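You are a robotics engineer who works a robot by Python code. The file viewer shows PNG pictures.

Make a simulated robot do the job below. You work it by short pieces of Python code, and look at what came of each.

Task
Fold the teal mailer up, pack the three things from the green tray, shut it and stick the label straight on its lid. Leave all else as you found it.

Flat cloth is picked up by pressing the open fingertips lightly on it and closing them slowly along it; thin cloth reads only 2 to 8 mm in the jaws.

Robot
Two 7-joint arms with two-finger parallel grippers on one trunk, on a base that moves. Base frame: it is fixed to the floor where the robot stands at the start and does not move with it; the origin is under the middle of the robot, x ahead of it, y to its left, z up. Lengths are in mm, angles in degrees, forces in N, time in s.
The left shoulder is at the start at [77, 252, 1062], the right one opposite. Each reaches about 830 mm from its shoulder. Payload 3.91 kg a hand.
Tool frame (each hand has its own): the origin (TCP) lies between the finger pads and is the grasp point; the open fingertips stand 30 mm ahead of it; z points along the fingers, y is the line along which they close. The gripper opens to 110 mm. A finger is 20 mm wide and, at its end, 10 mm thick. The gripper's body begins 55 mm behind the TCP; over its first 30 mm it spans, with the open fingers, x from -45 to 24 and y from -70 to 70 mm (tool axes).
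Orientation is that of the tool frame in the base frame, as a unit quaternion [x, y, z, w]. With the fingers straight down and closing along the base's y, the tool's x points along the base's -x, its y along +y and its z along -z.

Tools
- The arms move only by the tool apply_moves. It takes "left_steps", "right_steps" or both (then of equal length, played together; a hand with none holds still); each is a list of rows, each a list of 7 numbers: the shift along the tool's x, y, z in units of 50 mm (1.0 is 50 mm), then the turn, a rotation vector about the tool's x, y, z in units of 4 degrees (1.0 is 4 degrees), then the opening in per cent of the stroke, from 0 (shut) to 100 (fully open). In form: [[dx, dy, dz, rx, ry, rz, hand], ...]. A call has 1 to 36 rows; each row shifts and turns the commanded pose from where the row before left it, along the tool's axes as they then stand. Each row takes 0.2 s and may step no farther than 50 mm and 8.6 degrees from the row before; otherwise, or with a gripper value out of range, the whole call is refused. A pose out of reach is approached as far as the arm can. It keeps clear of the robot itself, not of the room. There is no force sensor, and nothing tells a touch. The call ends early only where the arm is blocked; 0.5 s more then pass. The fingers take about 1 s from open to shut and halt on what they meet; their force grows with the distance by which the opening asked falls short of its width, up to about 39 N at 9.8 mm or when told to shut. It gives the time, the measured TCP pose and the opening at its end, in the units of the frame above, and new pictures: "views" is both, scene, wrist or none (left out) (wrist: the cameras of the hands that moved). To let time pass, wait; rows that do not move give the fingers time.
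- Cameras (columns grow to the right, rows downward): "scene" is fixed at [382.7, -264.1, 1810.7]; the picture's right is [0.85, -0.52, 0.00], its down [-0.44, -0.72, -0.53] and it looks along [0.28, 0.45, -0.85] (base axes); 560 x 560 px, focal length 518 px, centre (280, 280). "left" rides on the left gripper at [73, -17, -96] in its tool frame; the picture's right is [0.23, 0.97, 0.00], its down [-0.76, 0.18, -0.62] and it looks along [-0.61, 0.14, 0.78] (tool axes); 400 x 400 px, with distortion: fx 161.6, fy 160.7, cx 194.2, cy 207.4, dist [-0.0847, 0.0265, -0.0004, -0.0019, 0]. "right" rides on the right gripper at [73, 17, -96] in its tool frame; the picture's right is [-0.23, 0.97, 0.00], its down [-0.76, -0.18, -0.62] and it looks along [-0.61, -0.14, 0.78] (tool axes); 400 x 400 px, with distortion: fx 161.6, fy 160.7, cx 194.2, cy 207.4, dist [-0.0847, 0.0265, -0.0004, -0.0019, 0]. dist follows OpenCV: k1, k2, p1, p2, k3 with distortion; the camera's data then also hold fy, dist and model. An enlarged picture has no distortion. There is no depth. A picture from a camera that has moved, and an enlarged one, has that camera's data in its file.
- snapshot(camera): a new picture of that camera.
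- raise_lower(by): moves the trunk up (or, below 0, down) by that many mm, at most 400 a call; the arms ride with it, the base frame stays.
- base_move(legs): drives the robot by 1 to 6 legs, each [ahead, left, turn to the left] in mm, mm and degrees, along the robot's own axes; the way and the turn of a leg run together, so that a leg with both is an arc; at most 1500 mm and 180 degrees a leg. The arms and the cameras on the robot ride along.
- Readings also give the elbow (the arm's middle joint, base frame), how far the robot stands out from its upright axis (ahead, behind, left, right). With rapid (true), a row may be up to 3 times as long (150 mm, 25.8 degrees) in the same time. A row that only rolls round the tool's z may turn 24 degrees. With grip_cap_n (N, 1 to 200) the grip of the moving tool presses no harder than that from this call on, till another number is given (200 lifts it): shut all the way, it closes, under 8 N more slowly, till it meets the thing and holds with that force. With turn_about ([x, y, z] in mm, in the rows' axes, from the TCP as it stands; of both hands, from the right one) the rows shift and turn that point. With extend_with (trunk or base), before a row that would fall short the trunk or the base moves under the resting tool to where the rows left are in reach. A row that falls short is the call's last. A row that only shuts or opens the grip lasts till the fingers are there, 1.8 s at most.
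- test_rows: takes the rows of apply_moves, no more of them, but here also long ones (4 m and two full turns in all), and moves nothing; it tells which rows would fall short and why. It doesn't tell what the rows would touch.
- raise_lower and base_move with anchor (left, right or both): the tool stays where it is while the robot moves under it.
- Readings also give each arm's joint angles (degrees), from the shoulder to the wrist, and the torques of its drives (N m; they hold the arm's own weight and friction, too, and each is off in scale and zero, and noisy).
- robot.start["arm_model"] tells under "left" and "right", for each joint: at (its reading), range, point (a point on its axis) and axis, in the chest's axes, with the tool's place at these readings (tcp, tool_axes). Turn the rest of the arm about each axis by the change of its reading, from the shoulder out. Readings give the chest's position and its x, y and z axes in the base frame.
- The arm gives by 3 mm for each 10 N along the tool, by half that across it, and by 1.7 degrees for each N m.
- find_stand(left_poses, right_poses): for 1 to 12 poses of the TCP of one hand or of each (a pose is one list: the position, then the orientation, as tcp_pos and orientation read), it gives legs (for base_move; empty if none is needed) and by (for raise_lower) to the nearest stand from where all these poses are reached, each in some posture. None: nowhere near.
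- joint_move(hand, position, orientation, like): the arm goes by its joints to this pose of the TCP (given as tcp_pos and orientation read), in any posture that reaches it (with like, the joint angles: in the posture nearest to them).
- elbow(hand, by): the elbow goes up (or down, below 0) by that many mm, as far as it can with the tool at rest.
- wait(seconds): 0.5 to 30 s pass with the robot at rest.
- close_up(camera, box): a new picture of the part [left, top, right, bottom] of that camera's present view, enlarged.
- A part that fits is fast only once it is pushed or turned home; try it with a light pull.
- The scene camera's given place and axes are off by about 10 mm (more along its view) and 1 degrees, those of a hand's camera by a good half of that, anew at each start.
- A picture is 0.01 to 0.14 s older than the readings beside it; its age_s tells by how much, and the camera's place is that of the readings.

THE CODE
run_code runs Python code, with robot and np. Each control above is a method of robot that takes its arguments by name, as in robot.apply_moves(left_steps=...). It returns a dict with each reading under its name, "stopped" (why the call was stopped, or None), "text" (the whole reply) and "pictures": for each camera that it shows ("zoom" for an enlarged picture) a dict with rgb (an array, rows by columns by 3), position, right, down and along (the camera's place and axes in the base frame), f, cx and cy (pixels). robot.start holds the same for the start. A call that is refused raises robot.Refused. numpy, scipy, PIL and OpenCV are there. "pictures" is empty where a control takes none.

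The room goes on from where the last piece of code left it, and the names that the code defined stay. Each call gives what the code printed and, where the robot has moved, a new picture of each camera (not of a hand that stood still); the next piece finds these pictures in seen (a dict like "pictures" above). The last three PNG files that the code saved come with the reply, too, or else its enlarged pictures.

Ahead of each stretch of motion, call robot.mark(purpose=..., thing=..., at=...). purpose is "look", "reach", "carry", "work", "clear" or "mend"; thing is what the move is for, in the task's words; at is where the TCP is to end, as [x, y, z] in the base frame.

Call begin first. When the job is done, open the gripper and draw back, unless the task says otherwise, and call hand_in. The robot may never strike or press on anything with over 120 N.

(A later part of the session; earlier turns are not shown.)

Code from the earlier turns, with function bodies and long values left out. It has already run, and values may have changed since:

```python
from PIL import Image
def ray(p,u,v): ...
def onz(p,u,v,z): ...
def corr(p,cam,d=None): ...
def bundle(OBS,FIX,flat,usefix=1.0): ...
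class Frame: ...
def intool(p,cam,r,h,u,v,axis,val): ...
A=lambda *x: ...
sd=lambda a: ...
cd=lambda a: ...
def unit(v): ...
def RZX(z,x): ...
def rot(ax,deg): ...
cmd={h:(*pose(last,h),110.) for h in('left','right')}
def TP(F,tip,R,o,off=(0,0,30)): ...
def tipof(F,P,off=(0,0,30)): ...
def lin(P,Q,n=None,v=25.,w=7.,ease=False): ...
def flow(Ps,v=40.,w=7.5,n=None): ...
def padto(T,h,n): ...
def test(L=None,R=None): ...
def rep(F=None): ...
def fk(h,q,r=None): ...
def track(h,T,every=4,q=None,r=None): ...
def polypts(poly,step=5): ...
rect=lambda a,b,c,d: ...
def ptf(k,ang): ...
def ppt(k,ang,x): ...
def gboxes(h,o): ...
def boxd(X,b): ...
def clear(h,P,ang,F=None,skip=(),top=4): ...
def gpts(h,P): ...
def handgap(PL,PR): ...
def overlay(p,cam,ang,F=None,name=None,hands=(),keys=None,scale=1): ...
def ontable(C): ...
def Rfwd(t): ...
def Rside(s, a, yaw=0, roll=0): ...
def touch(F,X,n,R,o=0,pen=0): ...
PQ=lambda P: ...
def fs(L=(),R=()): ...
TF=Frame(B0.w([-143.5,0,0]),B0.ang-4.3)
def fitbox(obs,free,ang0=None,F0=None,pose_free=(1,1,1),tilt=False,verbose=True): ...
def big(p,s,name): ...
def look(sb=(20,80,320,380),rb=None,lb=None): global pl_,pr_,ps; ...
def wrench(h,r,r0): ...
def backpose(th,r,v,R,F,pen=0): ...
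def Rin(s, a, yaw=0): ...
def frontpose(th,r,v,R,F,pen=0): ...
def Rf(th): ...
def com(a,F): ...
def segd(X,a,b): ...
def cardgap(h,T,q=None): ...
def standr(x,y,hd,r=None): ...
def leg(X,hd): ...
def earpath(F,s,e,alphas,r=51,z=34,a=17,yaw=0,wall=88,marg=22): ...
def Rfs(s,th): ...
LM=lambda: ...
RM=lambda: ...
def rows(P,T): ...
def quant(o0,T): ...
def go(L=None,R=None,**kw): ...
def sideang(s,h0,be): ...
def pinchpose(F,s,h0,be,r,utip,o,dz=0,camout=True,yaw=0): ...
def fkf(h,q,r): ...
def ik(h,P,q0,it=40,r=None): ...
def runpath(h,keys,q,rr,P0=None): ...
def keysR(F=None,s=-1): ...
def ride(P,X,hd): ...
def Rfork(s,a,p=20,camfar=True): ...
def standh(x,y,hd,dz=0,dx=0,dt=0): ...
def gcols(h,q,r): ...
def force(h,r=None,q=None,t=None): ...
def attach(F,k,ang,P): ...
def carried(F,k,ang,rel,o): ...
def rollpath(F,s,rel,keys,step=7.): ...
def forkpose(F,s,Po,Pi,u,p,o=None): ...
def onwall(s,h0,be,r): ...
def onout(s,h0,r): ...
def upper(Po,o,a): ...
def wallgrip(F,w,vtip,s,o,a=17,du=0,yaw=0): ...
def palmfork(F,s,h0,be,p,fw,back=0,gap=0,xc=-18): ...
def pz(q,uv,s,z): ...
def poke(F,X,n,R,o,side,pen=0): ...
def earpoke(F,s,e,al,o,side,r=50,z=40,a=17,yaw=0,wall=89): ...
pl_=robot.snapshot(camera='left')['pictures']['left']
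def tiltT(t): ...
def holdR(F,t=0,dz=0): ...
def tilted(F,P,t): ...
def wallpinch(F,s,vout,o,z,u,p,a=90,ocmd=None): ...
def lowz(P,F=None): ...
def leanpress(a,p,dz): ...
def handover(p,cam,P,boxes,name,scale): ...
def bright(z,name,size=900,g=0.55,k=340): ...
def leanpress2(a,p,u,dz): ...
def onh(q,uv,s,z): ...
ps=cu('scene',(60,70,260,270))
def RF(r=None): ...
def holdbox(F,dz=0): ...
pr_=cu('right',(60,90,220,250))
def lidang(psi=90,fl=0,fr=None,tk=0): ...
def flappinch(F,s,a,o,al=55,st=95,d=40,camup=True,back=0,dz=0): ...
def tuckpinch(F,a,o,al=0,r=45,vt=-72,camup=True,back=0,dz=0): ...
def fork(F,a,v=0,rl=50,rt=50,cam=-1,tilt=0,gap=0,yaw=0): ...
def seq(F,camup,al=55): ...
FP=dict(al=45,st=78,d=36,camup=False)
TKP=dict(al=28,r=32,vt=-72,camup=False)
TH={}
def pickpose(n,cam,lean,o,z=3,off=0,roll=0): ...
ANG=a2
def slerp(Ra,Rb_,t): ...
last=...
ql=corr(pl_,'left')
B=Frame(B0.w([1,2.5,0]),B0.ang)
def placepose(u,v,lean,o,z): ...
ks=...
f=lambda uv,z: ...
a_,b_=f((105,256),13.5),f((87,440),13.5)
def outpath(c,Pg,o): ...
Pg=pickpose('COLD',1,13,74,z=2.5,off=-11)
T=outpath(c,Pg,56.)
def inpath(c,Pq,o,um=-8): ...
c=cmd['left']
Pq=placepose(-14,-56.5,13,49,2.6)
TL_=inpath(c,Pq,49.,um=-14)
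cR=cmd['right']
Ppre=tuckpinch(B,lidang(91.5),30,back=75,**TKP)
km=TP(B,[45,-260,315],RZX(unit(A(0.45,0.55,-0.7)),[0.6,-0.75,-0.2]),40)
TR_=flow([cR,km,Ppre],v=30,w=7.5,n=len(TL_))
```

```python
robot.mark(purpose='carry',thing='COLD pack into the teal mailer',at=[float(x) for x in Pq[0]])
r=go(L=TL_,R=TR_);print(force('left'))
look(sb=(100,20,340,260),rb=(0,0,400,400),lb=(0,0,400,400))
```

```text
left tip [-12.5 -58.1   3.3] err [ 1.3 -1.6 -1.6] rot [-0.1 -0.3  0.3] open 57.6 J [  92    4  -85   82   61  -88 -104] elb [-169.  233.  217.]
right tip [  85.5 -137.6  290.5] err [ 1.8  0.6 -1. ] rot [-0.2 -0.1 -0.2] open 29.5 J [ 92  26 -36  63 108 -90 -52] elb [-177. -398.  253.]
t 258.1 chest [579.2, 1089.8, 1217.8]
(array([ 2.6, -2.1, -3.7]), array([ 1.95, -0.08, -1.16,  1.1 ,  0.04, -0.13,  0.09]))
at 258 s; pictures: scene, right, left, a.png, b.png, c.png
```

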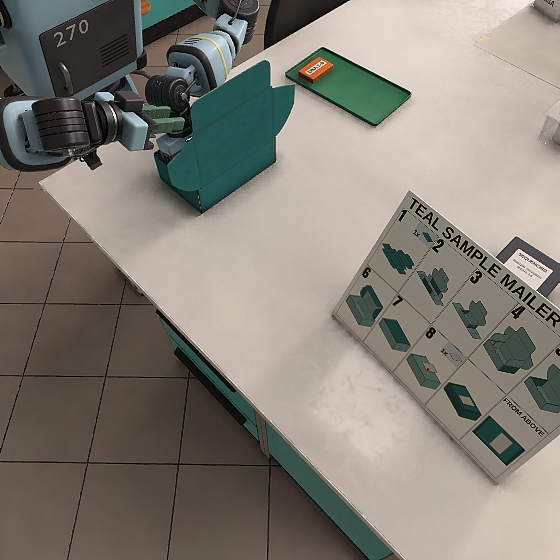

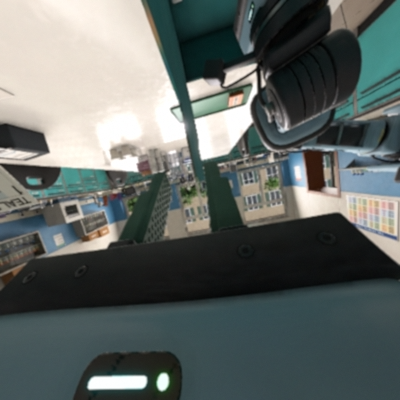

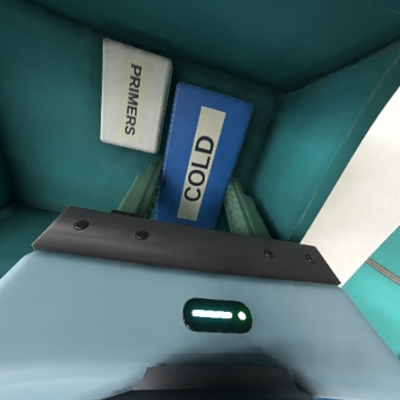

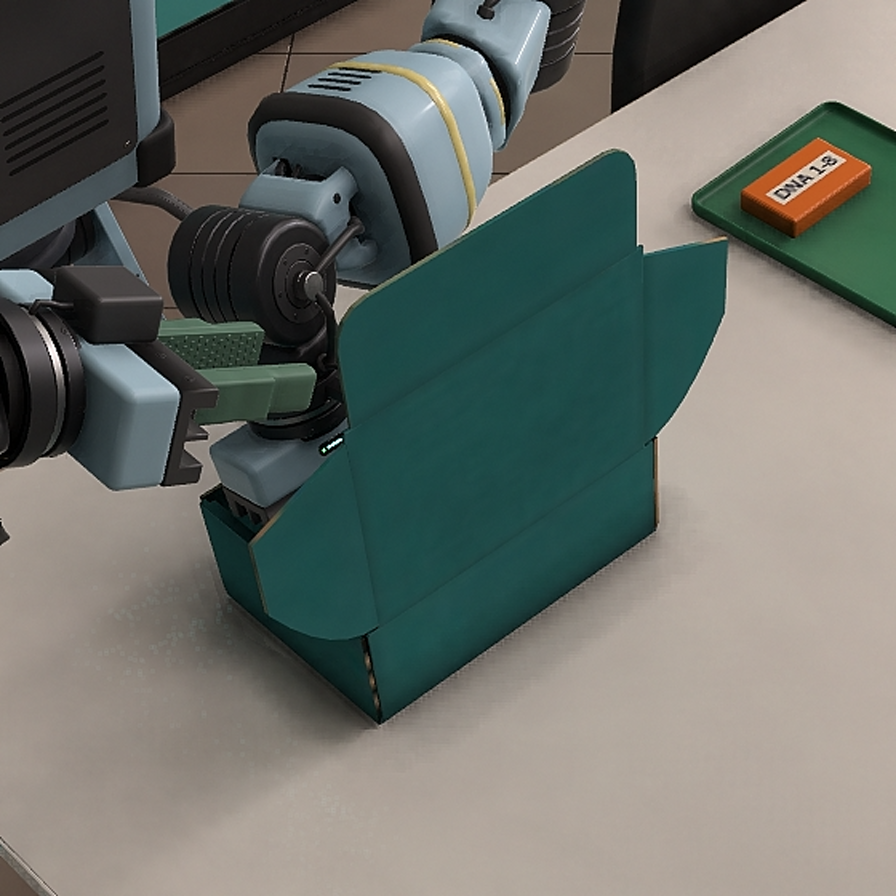

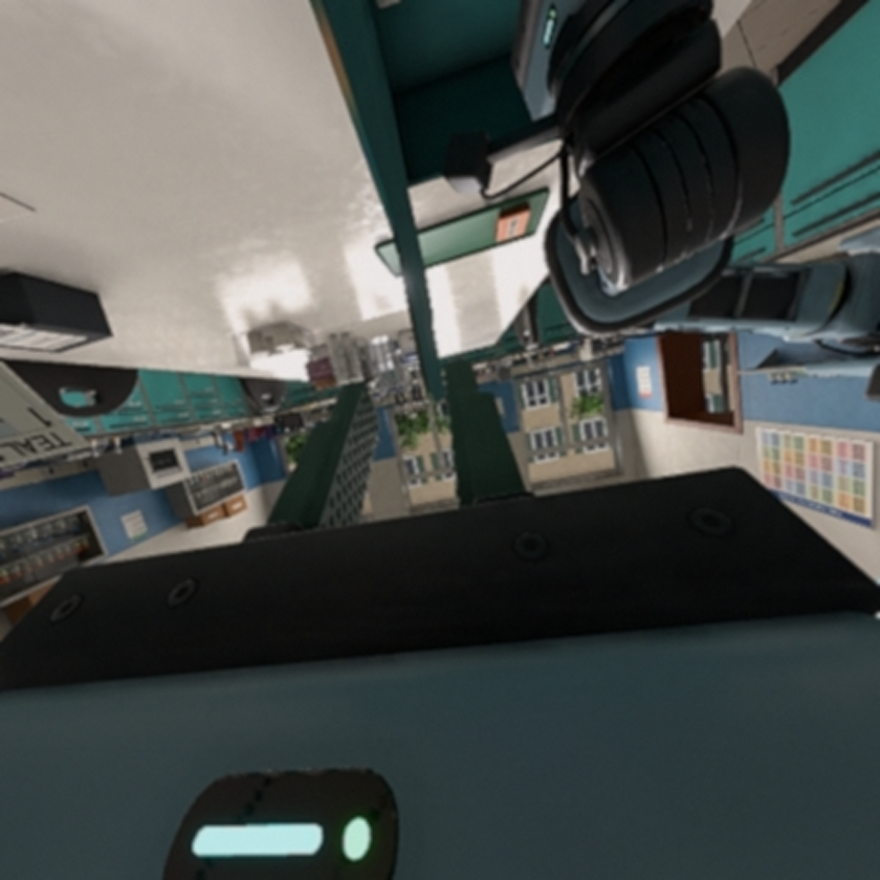

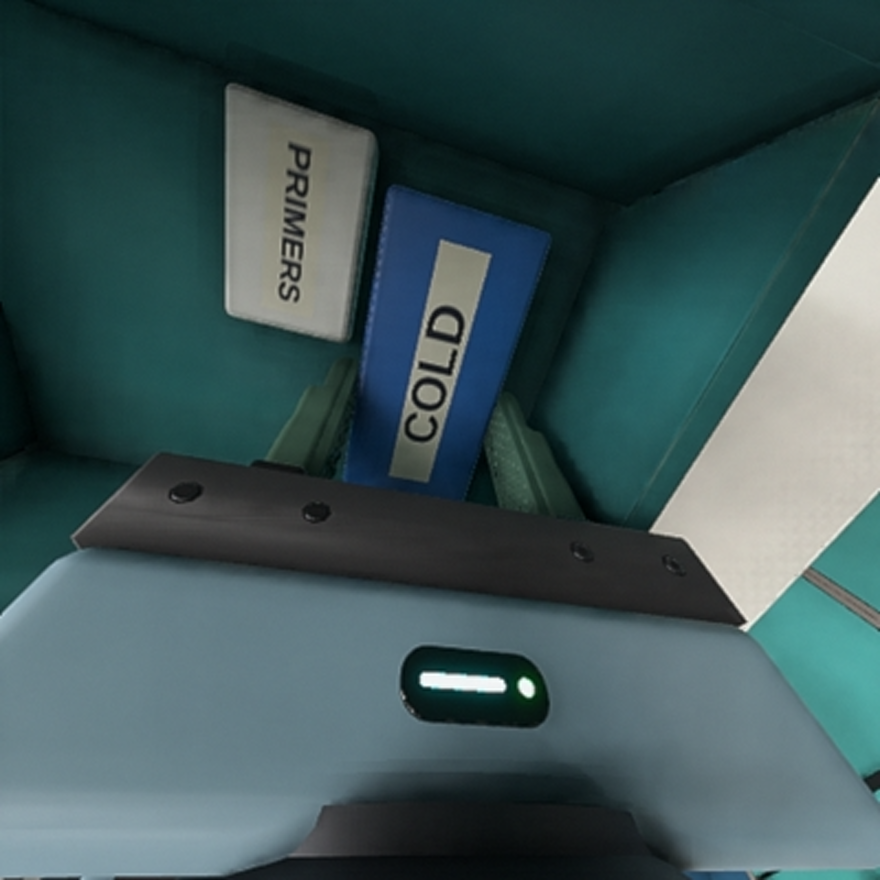

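```python
ql2=ql
c=cmd['left'];Pg=pickpose('DNA',1,13,72,z=2.5,off=0)
T=outpath(c,Pg,64.5)
qq=A(last['left_joint angles'])
for i,P in enumerate(T):
    qq,e,pts=ik('left',P,qq,20);print(i,tipof(B,P).round(0),TF.l(pts[3]).round(0),clear('left',P,ANG,top=1,skip=[('tip','base'),('tip','table')]))
print(test(L=T))
```

```text
0 [-16. -57.  34.] [571. 223. 234.] [(5.4, 'fing+1', 'inR')]
1 [-18. -55.  65.] [574. 219. 256.] [(12.0, 'tip+1', 'inR')]
2 [-18. -41. 100.] [589. 216. 284.] [(28.5, 'cam', 'tuck')]
3 [-18. -19. 111.] [610. 218. 298.] [(28.9, 'cam', 'tuck')]
4 [-17.  15. 115.] [639. 223. 307.] [(28.0, 'cam', 'tuck')]
5 [-15.  57. 119.] [674. 233. 311.] [(26.4, 'cam', 'tuck')]
6 [-13. 103. 121.] [710. 248. 312.] [(28.3, 'cam', 'tuck')]
7 [-13. 146. 122.] [741. 265. 313.] [(41.1, 'tip+1', 'inL')]
8 [-16. 180. 122.] [763. 281. 315.] [(45.1, 'tip+1', 'outL')]
9 [-21. 209. 121.] [780. 294. 320.] [(62.7, 'tip+1', 'spL')]
10 [-28. 237. 119.] [795. 308. 324.] [(66.7, 'body', 'flL')]
11 [-36. 263. 117.] [809. 322. 327.] [(76.8, 'body', 'flL')]
12 [-45. 288. 114.] [821. 337. 330.] [(97.1, 'body', 'flL')]
13 [-53. 312. 111.] [832. 351. 331.] [(115.6, 'body', 'flL')]
14 [-61. 338. 106.] [843. 366. 331.] [(129.6, 'body', 'flL')]
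15 [-71. 366. 100.] [854. 383. 327.] [(126.7, 'fing+1', 'table')]
16 [-81. 391.  90.] [862. 399. 323.] [(117.5, 'fing+1', 'table')]
17 [-89. 413.  79.] [868. 411. 319.] [(106.2, 'fing+1', 'table')]
18 [-93. 427.  66.] [871. 417. 315.] [(92.8, 'fing+1', 'table')]
19 [-95. 435.  48.] [871. 417. 311.] [(75.5, 'fing+1', 'table')]
20 [-95. 439.  17.] [870. 415. 302.] [(43.8, 'fing+1', 'table')]
21 [-95. 439.   9.] [869. 414. 300.] [(35.8, 'fing+1', 'table')]
22 [-95. 439.   5.] [869. 413. 299.] [(31.8, 'fing+1', 'table')]
every row is in reach
at 258 s; pictures: scene
```

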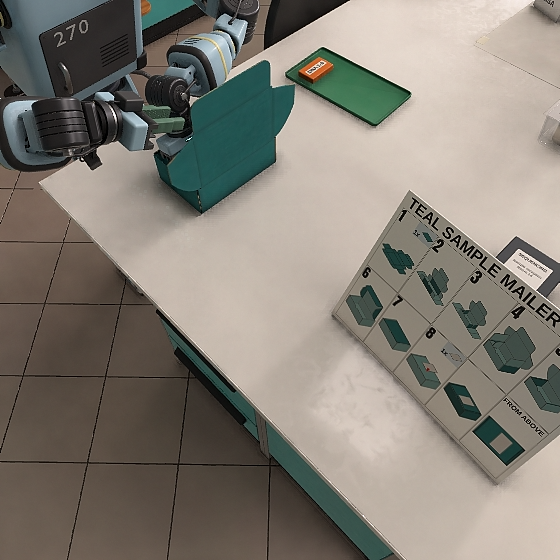

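```python
robot.mark(purpose='clear',thing='COLD pack',at=[float(x) for x in c[0]+A(0,0,100)])
r=go(L=[(c[0],c[1],64.5)])
robot.mark(purpose='reach',thing='DNA box in the green tray',at=[float(x) for x in Pg[0]])
r=go(L=[(c[0]+A(0,0,10),c[1],64.5)]+T[:15]);Trest=T[15:]
print(TF.l(A(last['left_elbow'])))
look(sb=(130,0,370,240),rb=(200,40,360,200),lb=(0,0,400,400))
Image.fromarray(np.asarray(Image.open('b.png'))[::-1,::-1]).save('b.png')
```

```text
left tip [-12.2 -57.8   2.6] err [ 1.8 -1.4 -2.3] rot [0.2 0.1 0.1] open 64.3 J [  92    4  -85   81   61  -88 -105] elb [-171.  231.  219.]
right tip [  85.  -138.   289.6] err [ 1.4  0.2 -1.9] rot [-0.2  0.  -0.3] open 29.5 J [ 92  26 -36  63 108 -90 -52] elb [-177. -398.  253.]
t 258.6 chest [579.1, 1089.8, 1217.7]
left tip [-61.1 336.6 104.2] err [ 0.4 -1.7 -2.2] rot [ 0.2  0.1 -0.1] open 72.2 J [  94   58  -71  111   74 -104  -70] elb [-303.  505.  272.]
right tip [  84.8 -137.9  290. ] err [ 1.3  0.4 -1.5] rot [-0.2 -0.  -0.2] open 29.5 J [ 92  27 -36  63 108 -90 -52] elb [-177. -398.  250.]
t 262.3 chest [579.3, 1089.8, 1217.4]
[839.76 362.66 271.8 ]
at 262 s; pictures: scene, left, a.png, c.png, b.png
```

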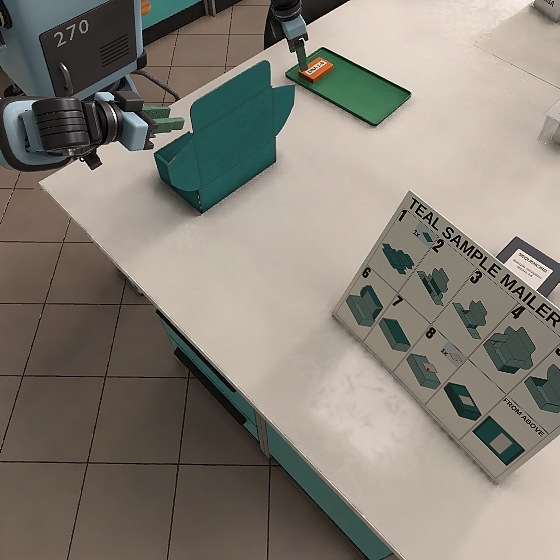

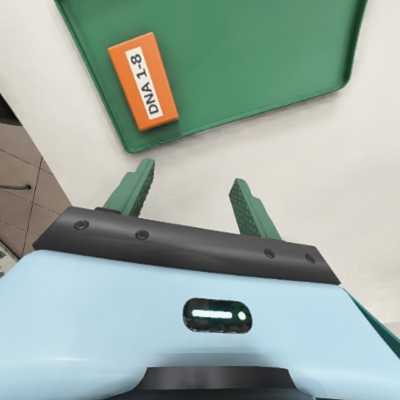

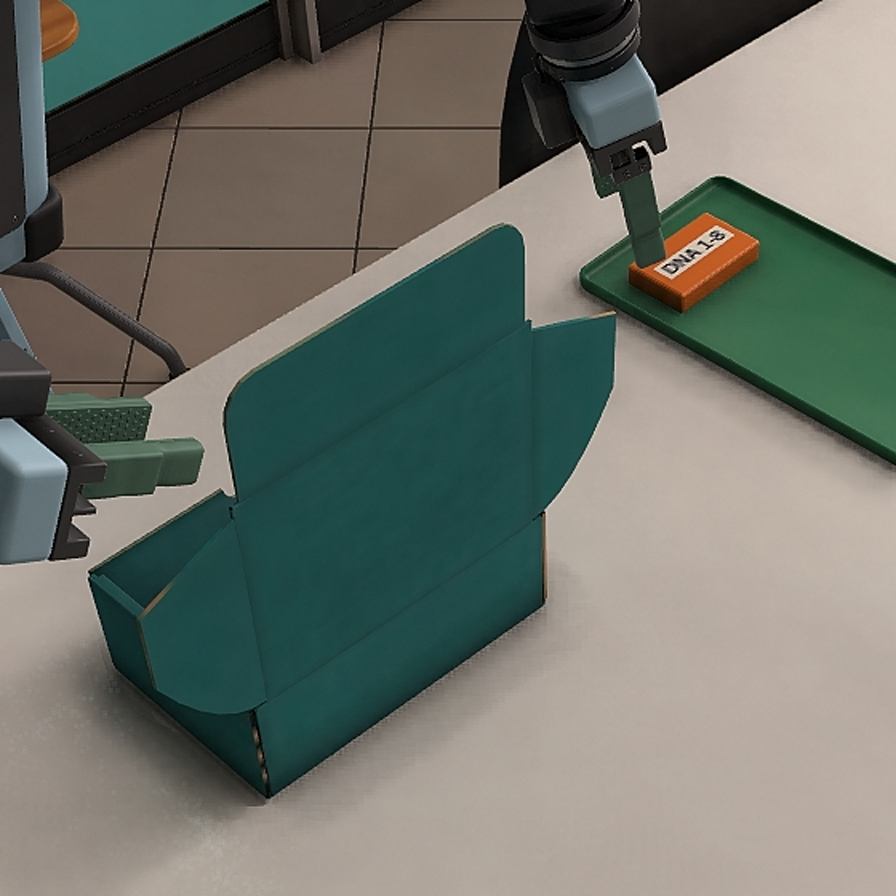

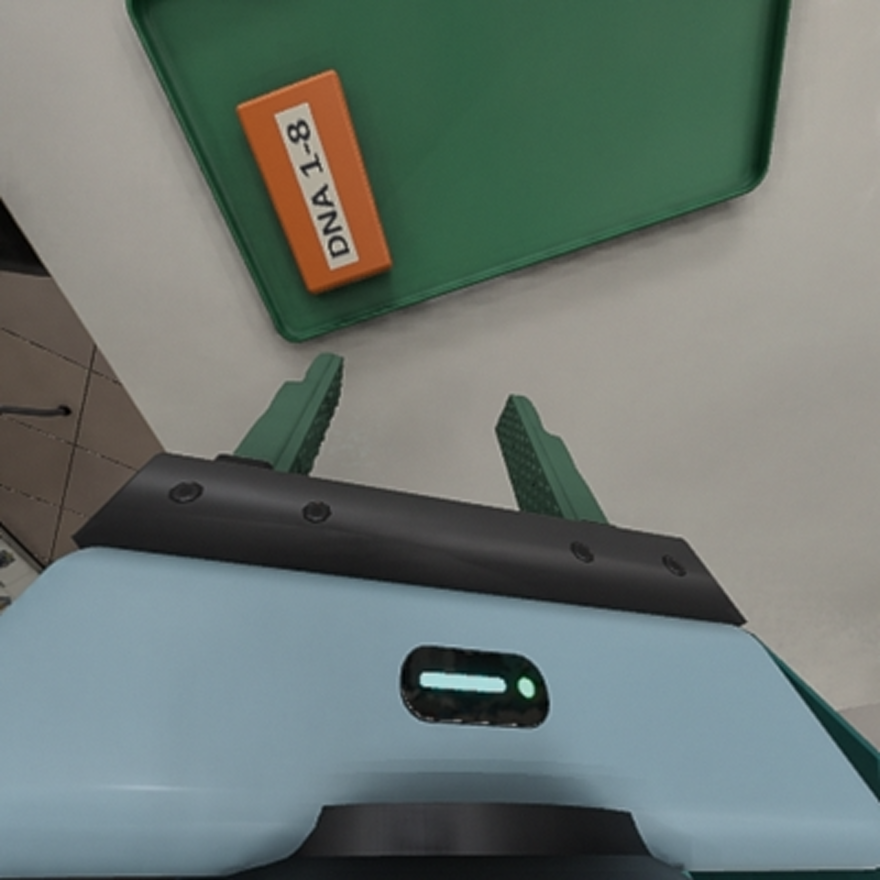

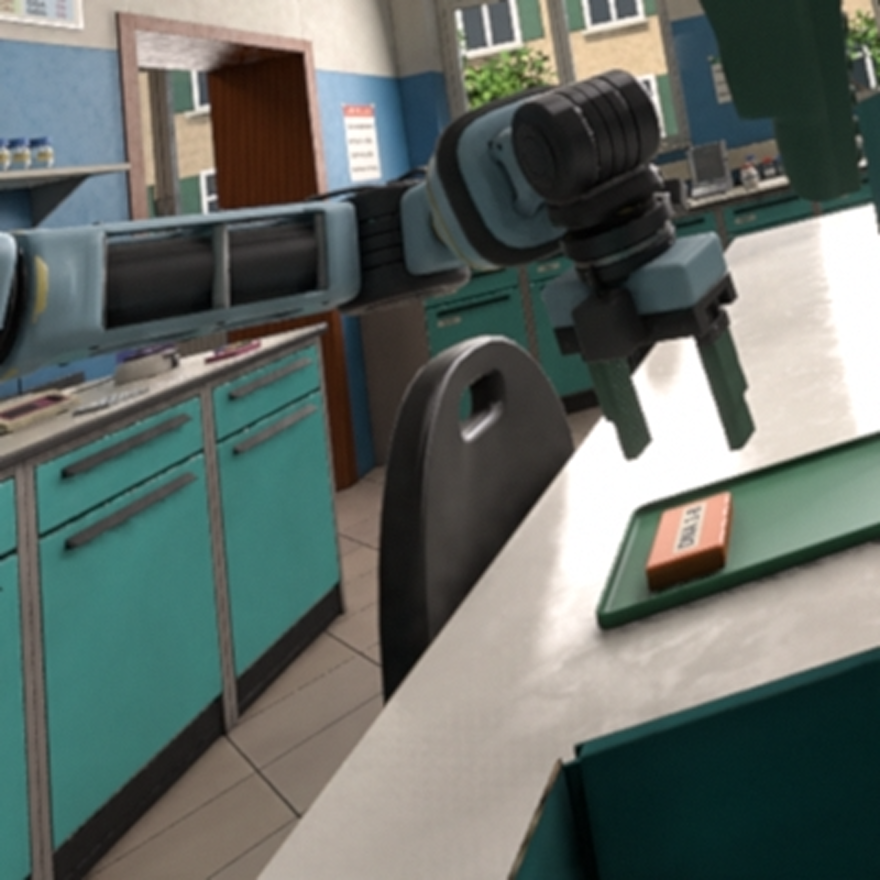

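```python
qr=corr(pr_,'right')
for uv in((492,336),(420,372),(385,480)):
    o,d=ray(qr,(880-uv[0])/2.2,(880-uv[1])/2.2);o=TF.l(o);d=TF.R.inv().apply(d)
    print(uv,[(o+d*(v-o[1])/d[1]).round(0).tolist() for v in(360,400,450,520)])
o,d=ray(qr,(880-400)/2.2,(880-305)/2.2);o=TF.l(o);d=TF.R.inv().apply(d);print('elbow underside',(o+d*(363-o[1])/d[1]).round(0))
q2=corr(pl_,'left');C=A([TF.l(onz(q2,u/2.2,v/2.2,903+14)) for u,v in((237,105),(335,68),(391,265),(313,291))]);print(C.round(1),C.mean(0))
```

```text
(492, 336) [[984.0, 360.0, 162.0], [1083.0, 400.0, 147.0], [1206.0, 450.0, 129.0], [1379.0, 520.0, 104.0]]
(420, 372) [[838.0, 360.0, 169.0], [920.0, 400.0, 156.0], [1024.0, 450.0, 139.0], [1169.0, 520.0, 115.0]]
(385, 480) [[770.0, 360.0, 112.0], [845.0, 400.0, 92.0], [940.0, 450.0, 68.0], [1072.0, 520.0, 33.0]]
elbow underside [825. 363. 227.]
[[818.2 181.9  14. ]
 [820.8 129.2  14. ]
 [733.2 124.9  14. ]
 [730.3 176.   14. ]] [775.65 153.    14.  ]
at 262 s; pictures: none, as the robot has not moved
```

```python
TH['DNA']['c']=A(775.8,153.6,14);TH['DNA']['a']=3.0
Pg=pickpose('DNA',1,13,72,z=3.5,off=0);c=cmd['left']
T=flow([c,(Pg[0]+B.R.apply([3,-10,60]),slerp(c[1],Pg[1],0.92),72.),(Pg[0]+A(0,0,12),Pg[1],72.)],v=40,w=8)+[(Pg[0]+A(0,0,4),Pg[1],72.),Pg]
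r=go(L=T+[(Pg[0],Pg[1],46.)]*2);print(force('left'),TF.l(A(last['left_elbow'])))
look(sb=(250,0,420,170),rb=(200,40,360,200),lb=(0,0,400,400))
Image.fromarray(np.asarray(Image.open('b.png'))[::-1,::-1]).save('b.png')
```

```text
left tip [-94.4 437.4   3.8] err [ 0.  -1.3 -2. ] rot [0.1 0.  0. ] open 53.9 J [ 83  69 -75 105  69 -92 -53] elb [-359.  533.  253.]
right tip [  85.  -138.   289.8] err [ 1.4  0.2 -1.7] rot [-0.2 -0.  -0.2] open 29.5 J [ 92  27 -36  63 108 -90 -52] elb [-181. -398.  247.]
t 265.0 chest [579.1, 1089.7, 1217.6]
(array([ 0.1,  1.5, -3.7]), array([ 2.72, -0.57, -0.56,  0.93, -0.38, -0.09,  0.19])) [867.68 418.8  253.1 ]
at 265 s; pictures: scene, left, a.png, c.png, b.png
```

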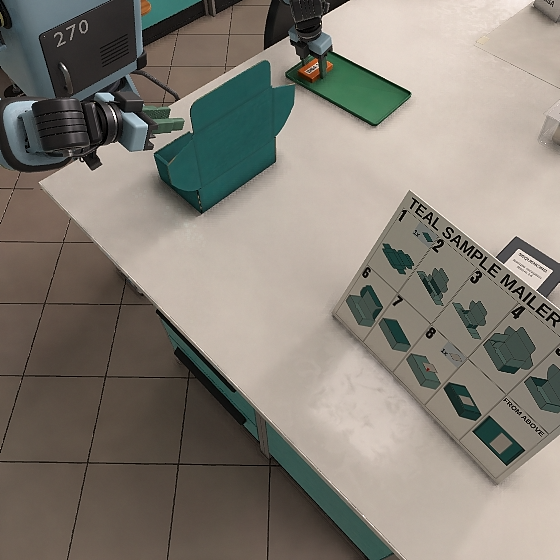

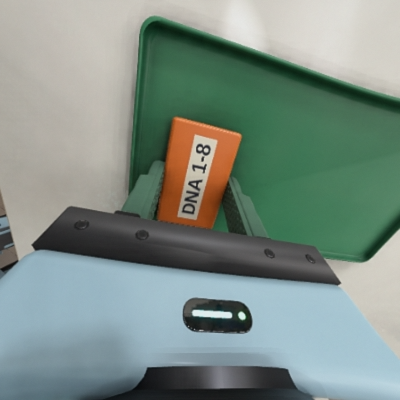

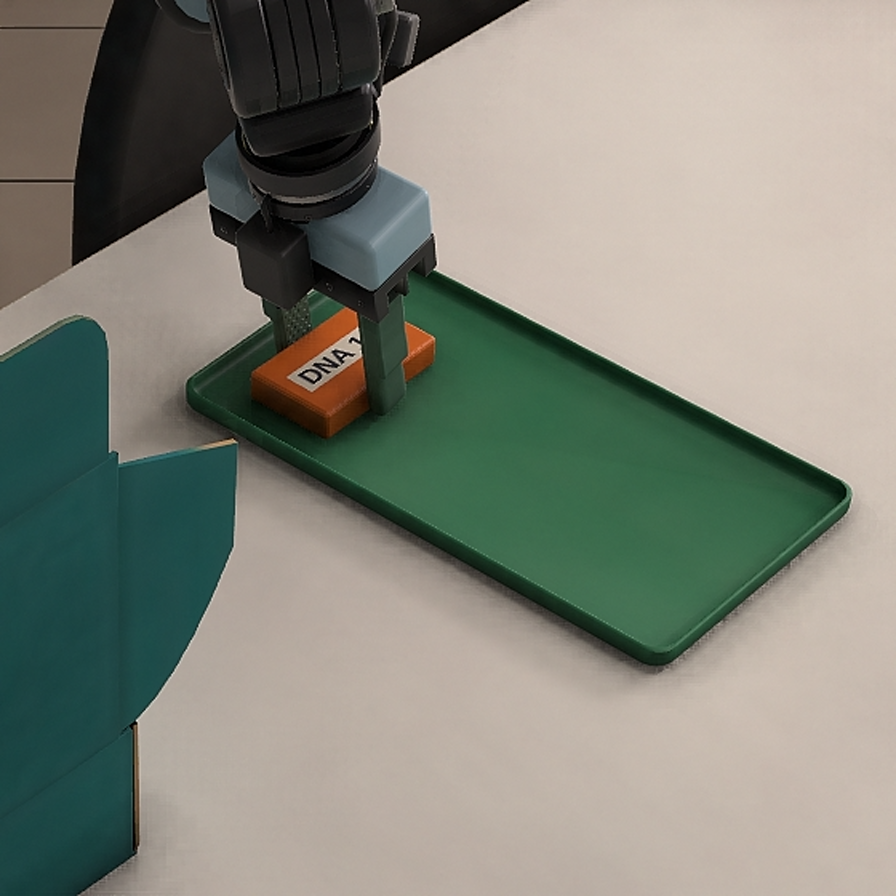

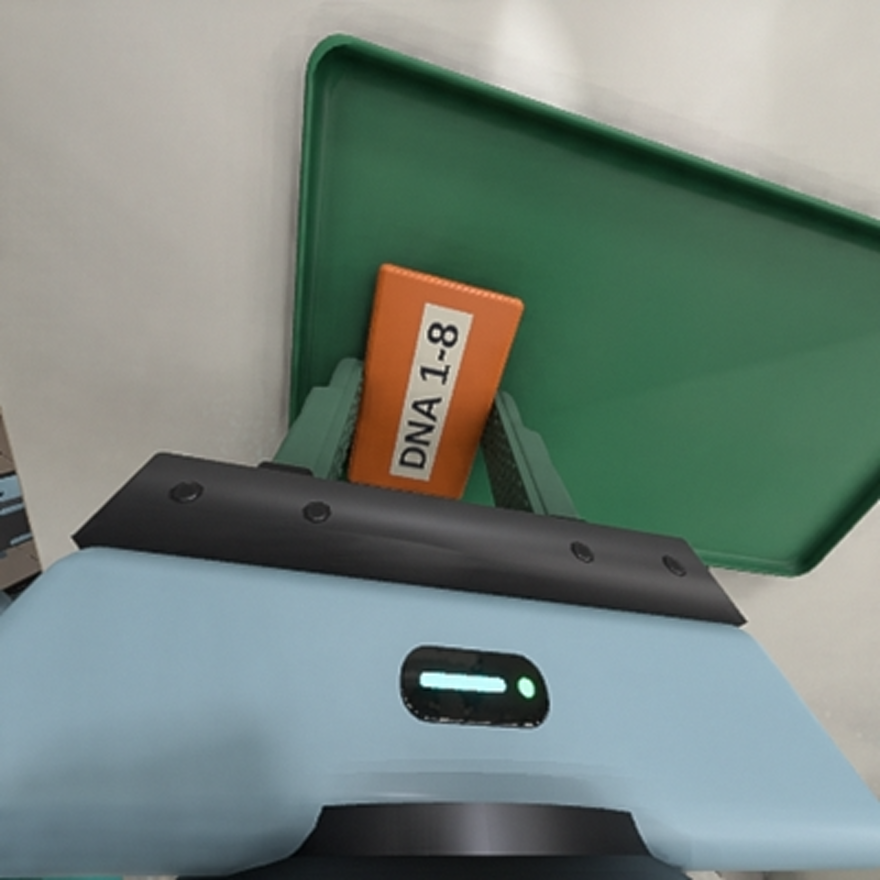

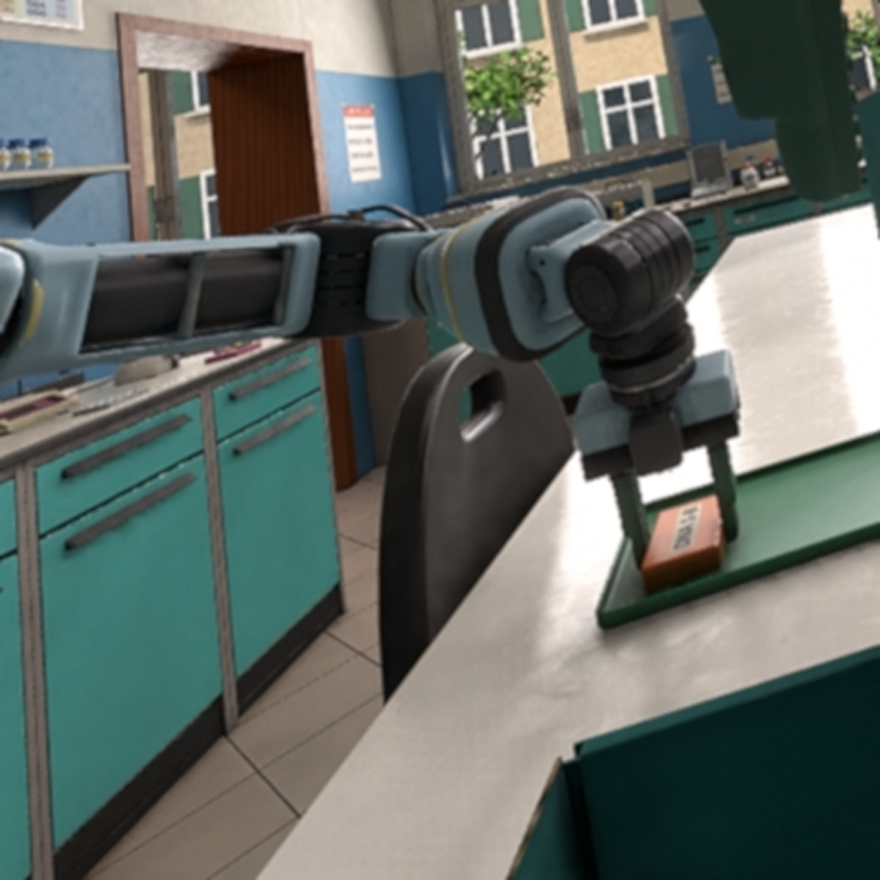

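```python
c=cmd['left'];Pq=placepose(-14.5,58.5,13,46,3.4)
tq=tipof(B,Pq);tc=tipof(B,c);Rq=B.R.inv()*Pq[1];o=46.
ks=[c,(c[0]+B.R.apply([3,-4,40]),c[1],o),TP(B,[-58,310,108],B.R.inv()*slerp(c[1],Pq[1],0.42),o),TP(B,[-24,170,120],B.R.inv()*slerp(c[1],Pq[1],0.88),o),TP(B,[-16,72,110],Rq,o),(Pq[0]+A(0,0,55),Pq[1],o),(Pq[0]+A(0,0,12),Pq[1],o)]
TL_=[(c[0]+A(0,0,10),c[1],o)]+flow(ks,v=44,w=8)+[(Pq[0]+A(0,0,4),Pq[1],o),Pq]
for P in TL_[-9:]: print(tipof(B,P).round(0),clear('left',(P[0],P[1],55),ANG,top=2,skip=[('tip','base'),('tip','table')]))
t=test(L=TL_);print(t)
if 'every row' in t:
    robot.mark(purpose='carry',thing='DNA box into the teal mailer',at=[float(x) for x in Pq[0]])
    r=go(L=TL_);print(force('left'))
    look(sb=(100,20,340,260),rb=(0,0,400,400),lb=(0,0,400,400))
```

```text
[-25. 177. 120.] [(44.3, 'tip+1', 'outL'), (44.3, 'tip+1', 'spL')]
[-21. 141. 119.] [(38.4, 'tip+1', 'inL'), (38.4, 'tip+1', 'spL')]
[-18.  98. 116.] [(29.0, 'cam', 'tuck'), (35.4, 'tip-1', 'outL')]
[-16.  71. 109.] [(26.8, 'cam', 'tuck'), (28.7, 'tip-1', 'inL')]
[-15.  60.  79.] [(11.7, 'tip-1', 'inL'), (11.7, 'tip-1', 'spL')]
[-15.  59.  46.] [(8.5, 'fing-1', 'inL'), (8.5, 'fing-1', 'spL')]
[-15.  59.  18.] [(4.5, 'car-1', 'spL'), (4.6, 'car-1', 'inL')]
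[-15.  59.  10.] [(3.5, 'car-1', 'inL'), (3.5, 'car-1', 'spL')]
[-15.  59.   6.] [(0.0, 'body', 'outL'), (0.8, 'body', 'spL')]
every row is in reach
left tip [-12.8  56.1   5. ] err [ 1.7 -2.4 -0.7] rot [ 0.1  0.1 -0.1] open 53.9 J [  91   23  -84   97   62  -88 -108] elb [-186.  338.  219.]
right tip [  85.1 -138.   290.1] err [ 1.6  0.3 -1.4] rot [-0.2 -0.  -0.2] open 29.5 J [ 92  27 -36  63 108 -90 -52] elb [-177. -397.  246.]
t 269.8 chest [580.3, 1088.1, 1216.5]
(array([ 2.8, -2.3, -7.2]), array([ 3.76,  0.26, -0.21,  1.4 , -0.34, -0.08,  0.22]))
at 270 s; pictures: scene, left, a.png, b.png, c.png
```

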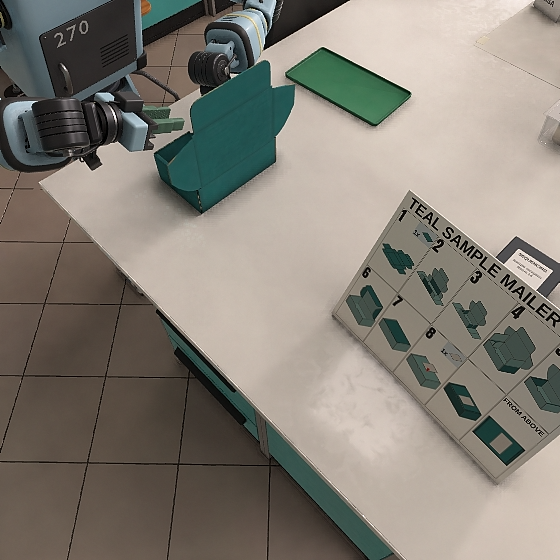

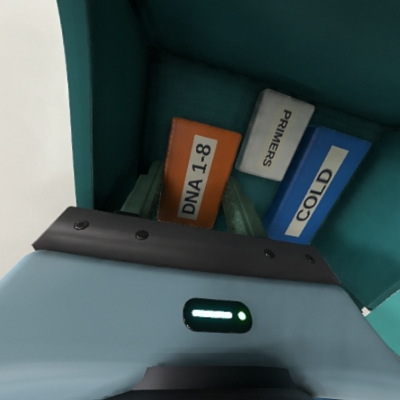

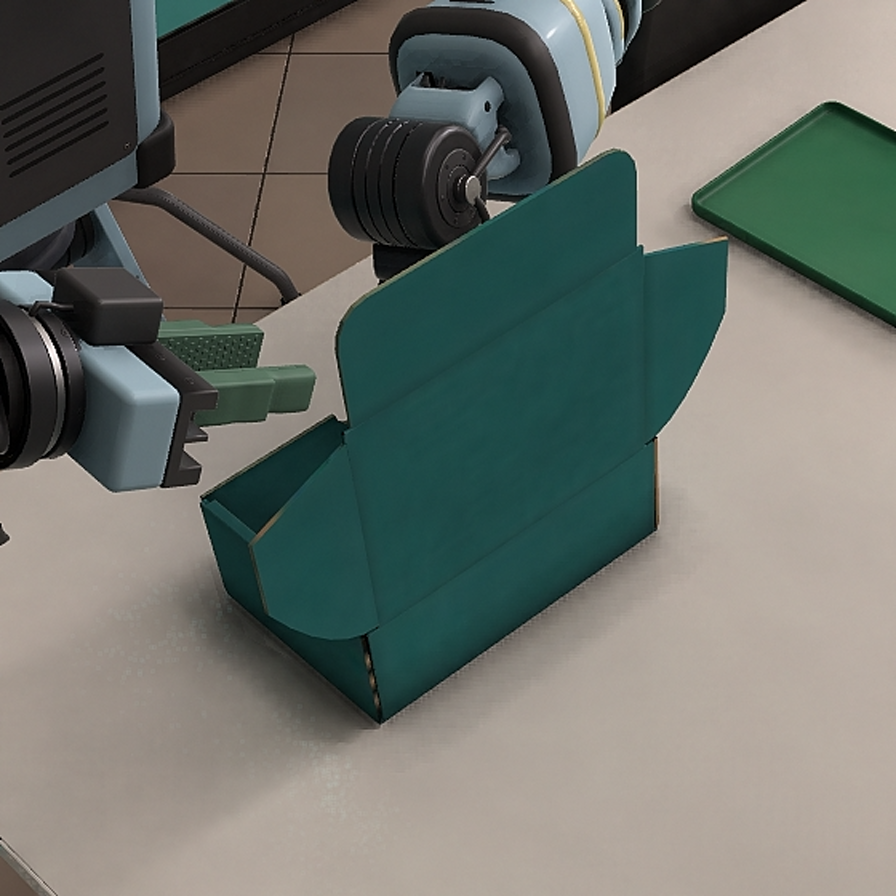

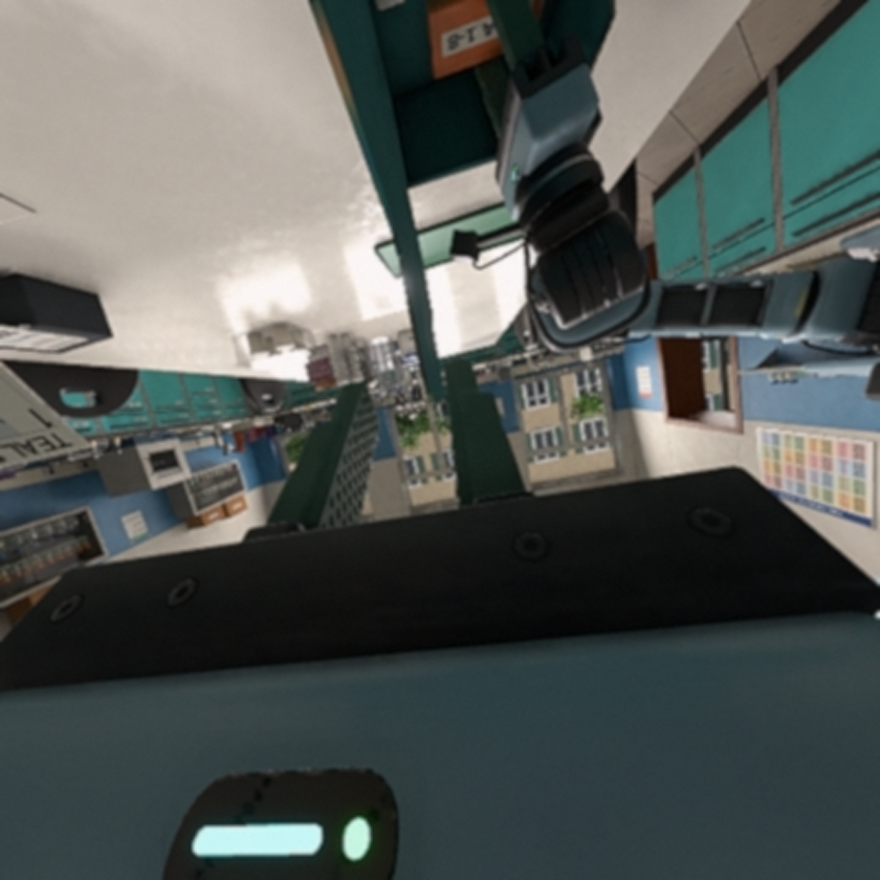

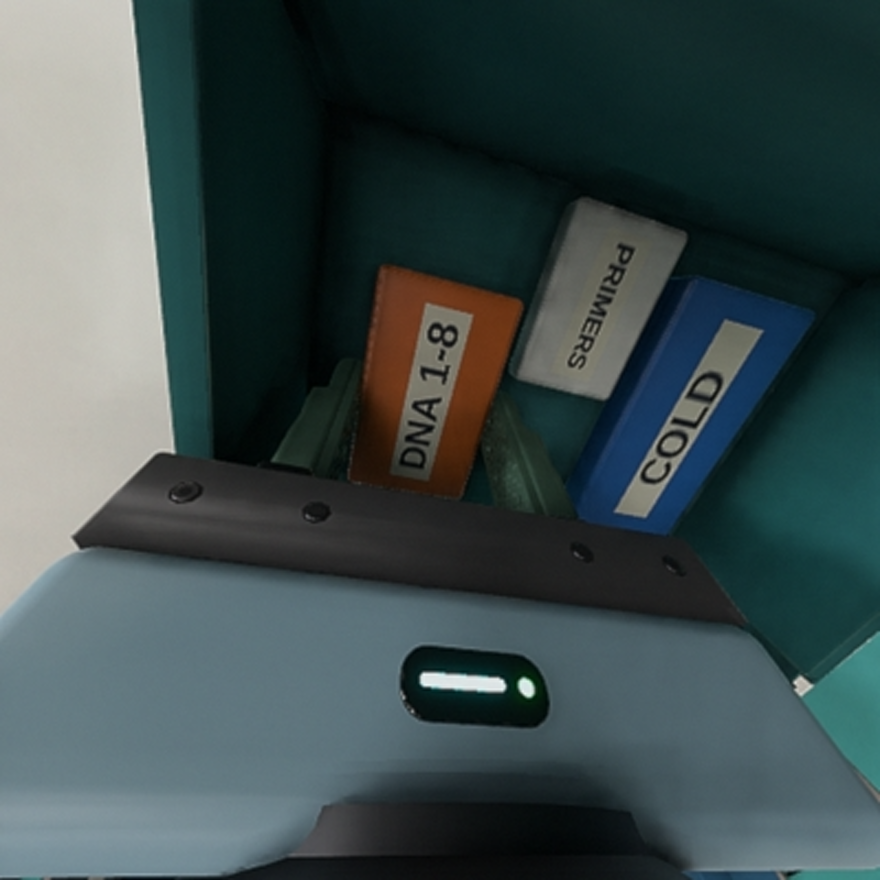

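```python
c=cmd['left'];a0=dict(ANG,tuck=0.)
PpreL=flappinch(B,1,a0,30,back=68,**FP);print(tipof(B,PpreL))
Rc=B.R.inv()*c[1];o=62.
c0=(c[0]+A(0,0,-0.8),c[1],o)
ks=[c0,(c[0]+B.R.apply([-2,0,50]),c[1],o),TP(B,[-20,68,112],Rc,o),TP(B,[-15,160,160],B.R.inv()*slerp(c[1],PpreL[1],0.3),48),TP(B,[35,228,205],B.R.inv()*slerp(c[1],PpreL[1],0.75),34),TP(B,tipof(B,PpreL)+A(-3,18,12),B.R.inv()*PpreL[1],30),PpreL]
T=[(c[0]+A(0,0,10),c[1],o)]+flow(ks,v=40,w=8)
for P in T: print(tipof(B,P).round(0),clear('left',P,a0,top=1,skip=[('tip','base'),('tip','table')]))
track('left',T,every=5)
t=test(L=T);print(t)
```

```text
[ 81.53 190.58 202.01]
[-15.  59.  16.] [(0.6, 'car-1', 'inL')]
[-15.  58.  31.] [(5.2, 'fing-1', 'inL')]
[-17.  59.  58.] [(6.9, 'fing-1', 'inL')]
[-19.  62.  91.] [(12.8, 'tip-1', 'inL')]
[-20.  70. 115.] [(30.2, 'cam', 'tuck')]
[-22.  84. 129.] [(25.7, 'cam', 'tuck')]
[-21. 106. 140.] [(38.1, 'cam', 'tuck')]
[-19. 132. 149.] [(61.9, 'body2', 'tuck')]
[-16. 154. 157.] [(51.5, 'body', 'tuck')]
[-12. 171. 166.] [(54.0, 'body', 'tuck')]
[ -6. 187. 174.] [(55.9, 'fing+1', 'flL')]
[  2. 202. 183.] [(50.5, 'tip+1', 'flL')]
[ 11. 215. 190.] [(47.9, 'tip+1', 'flL')]
[ 20. 224. 197.] [(49.0, 'tip+1', 'flL')]
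[ 28. 229. 202.] [(48.0, 'tip+1', 'flL')]
[ 36. 228. 205.] [(45.4, 'tip+1', 'flL')]
[ 45. 224. 208.] [(41.2, 'tip+1', 'flL')]
[ 56. 219. 211.] [(38.6, 'tip+1', 'flL')]
[ 67. 214. 213.] [(38.0, 'tip+1', 'flL')]
[ 77. 209. 214.] [(37.7, 'tip+1', 'flL')]
[ 82. 191. 202.] [(20.7, 'tip+1', 'flL')]
l 0 [  92.   23.  -83.   98.   63.  -89. -108.] err 0.0 elbow [-186.  342.  223.] wrist [-64.  59. 230.]
l 5 [ 105.   28.  -80.  101.   81.  -94. -103.] err 0.0 elbow [-185.  369.  298.] wrist [-58.  92. 346.]
l 10 [109.  42. -78.  89. 103. -93. -96.] err 0.0 elbow [-229.  440.  319.] wrist [  2. 246. 386.]
l 15 [111.  43. -79.  68. 119. -92. -84.] err 0.0 elbow [-231.  442.  325.] wrist [ 55. 347. 389.]
l 20 [107.  37. -78.  58. 126. -85. -69.] err 0.0 elbow [-211.  416.  311.] wrist [ 86. 346. 357.]
every row is in reach
at 270 s; pictures: scene
```

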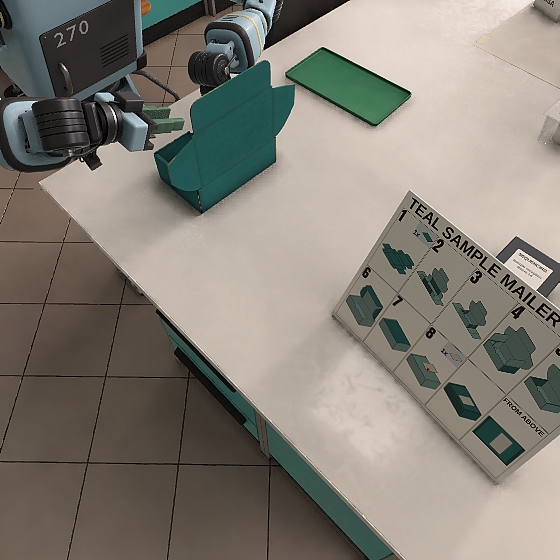

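```python
ks=[c0,(c[0]+B.R.apply([-2,-1,50]),c[1],o),TP(B,[-20,66,112],Rc,o),TP(B,[-15,155,160],B.R.inv()*slerp(c[1],PpreL[1],0.3),48),TP(B,[40,212,203],B.R.inv()*slerp(c[1],PpreL[1],0.8),34),TP(B,tipof(B,PpreL)+A(-5,10,6),B.R.inv()*PpreL[1],30),PpreL]
T=[(c[0]+A(0,0,10),c[1],o)]+flow(ks,v=40,w=8)
print(min(clear('left',P,a0,top=1)[0] for P in T[3:]))
robot.mark(purpose='clear',thing='DNA box',at=[float(x) for x in c[0]+A(0,0,100)])
r=go(L=[c0])
robot.mark(purpose='reach',thing="teal mailer's left lid flap",at=[float(x) for x in PpreL[0]])
r=go(L=T)
look(sb=(100,10,340,250),rb=(0,0,400,400),lb=(0,0,400,400))
overlay(pl_,'left',a0,B,'c.png',scale=2.2,keys=['lid','tuck','flL','flR','back'],hands=[])
overlay(pr_,'right',a0,B,'b.png',scale=2.2,keys=['lid','tuck','flL','flR','back'],hands=[])
overlay(ps,'scene',a0,B,'a.png',scale=1.6,keys=['lid','tuck','flL','flR','back'],hands=[('left',LM()),('right',RM())])
```

```text
(16.5, 'tip-1', 'inL')
left tip [-15.1  55.6   3.6] err [-0.6 -3.  -1.3] rot [ 0.1  0.1 -0.1] open 61.9 J [  91   23  -84   97   62  -88 -108] elb [-189.  341.  218.]
right tip [  85.1 -138.   289.8] err [ 1.5  0.2 -1.8] rot [-0.1 -0.  -0.2] open 29.5 J [ 92  27 -36  63 108 -90 -52] elb [-177. -397.  246.]
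t 270.5 chest [580.2, 1088.2, 1216.4]
left tip [ 81.2 188.5 200.2] err [-0.2 -2.2 -1.7] rot [ 0.3  0.1 -0.2] open 29.9 J [ 97  33 -55  58 109 -94 -64] elb [-204.  400.  268.]
right tip [  84.9 -137.8  290.2] err [ 1.3  0.4 -1.4] rot [-0.  -0.1 -0.3] open 29.5 J [ 92  27 -36  63 108 -90 -52] elb [-177. -397.  246.]
t 275.1 chest [580.4, 1088.3, 1216.1]
at 275 s; pictures: scene, left, c.png, b.png, a.png
```

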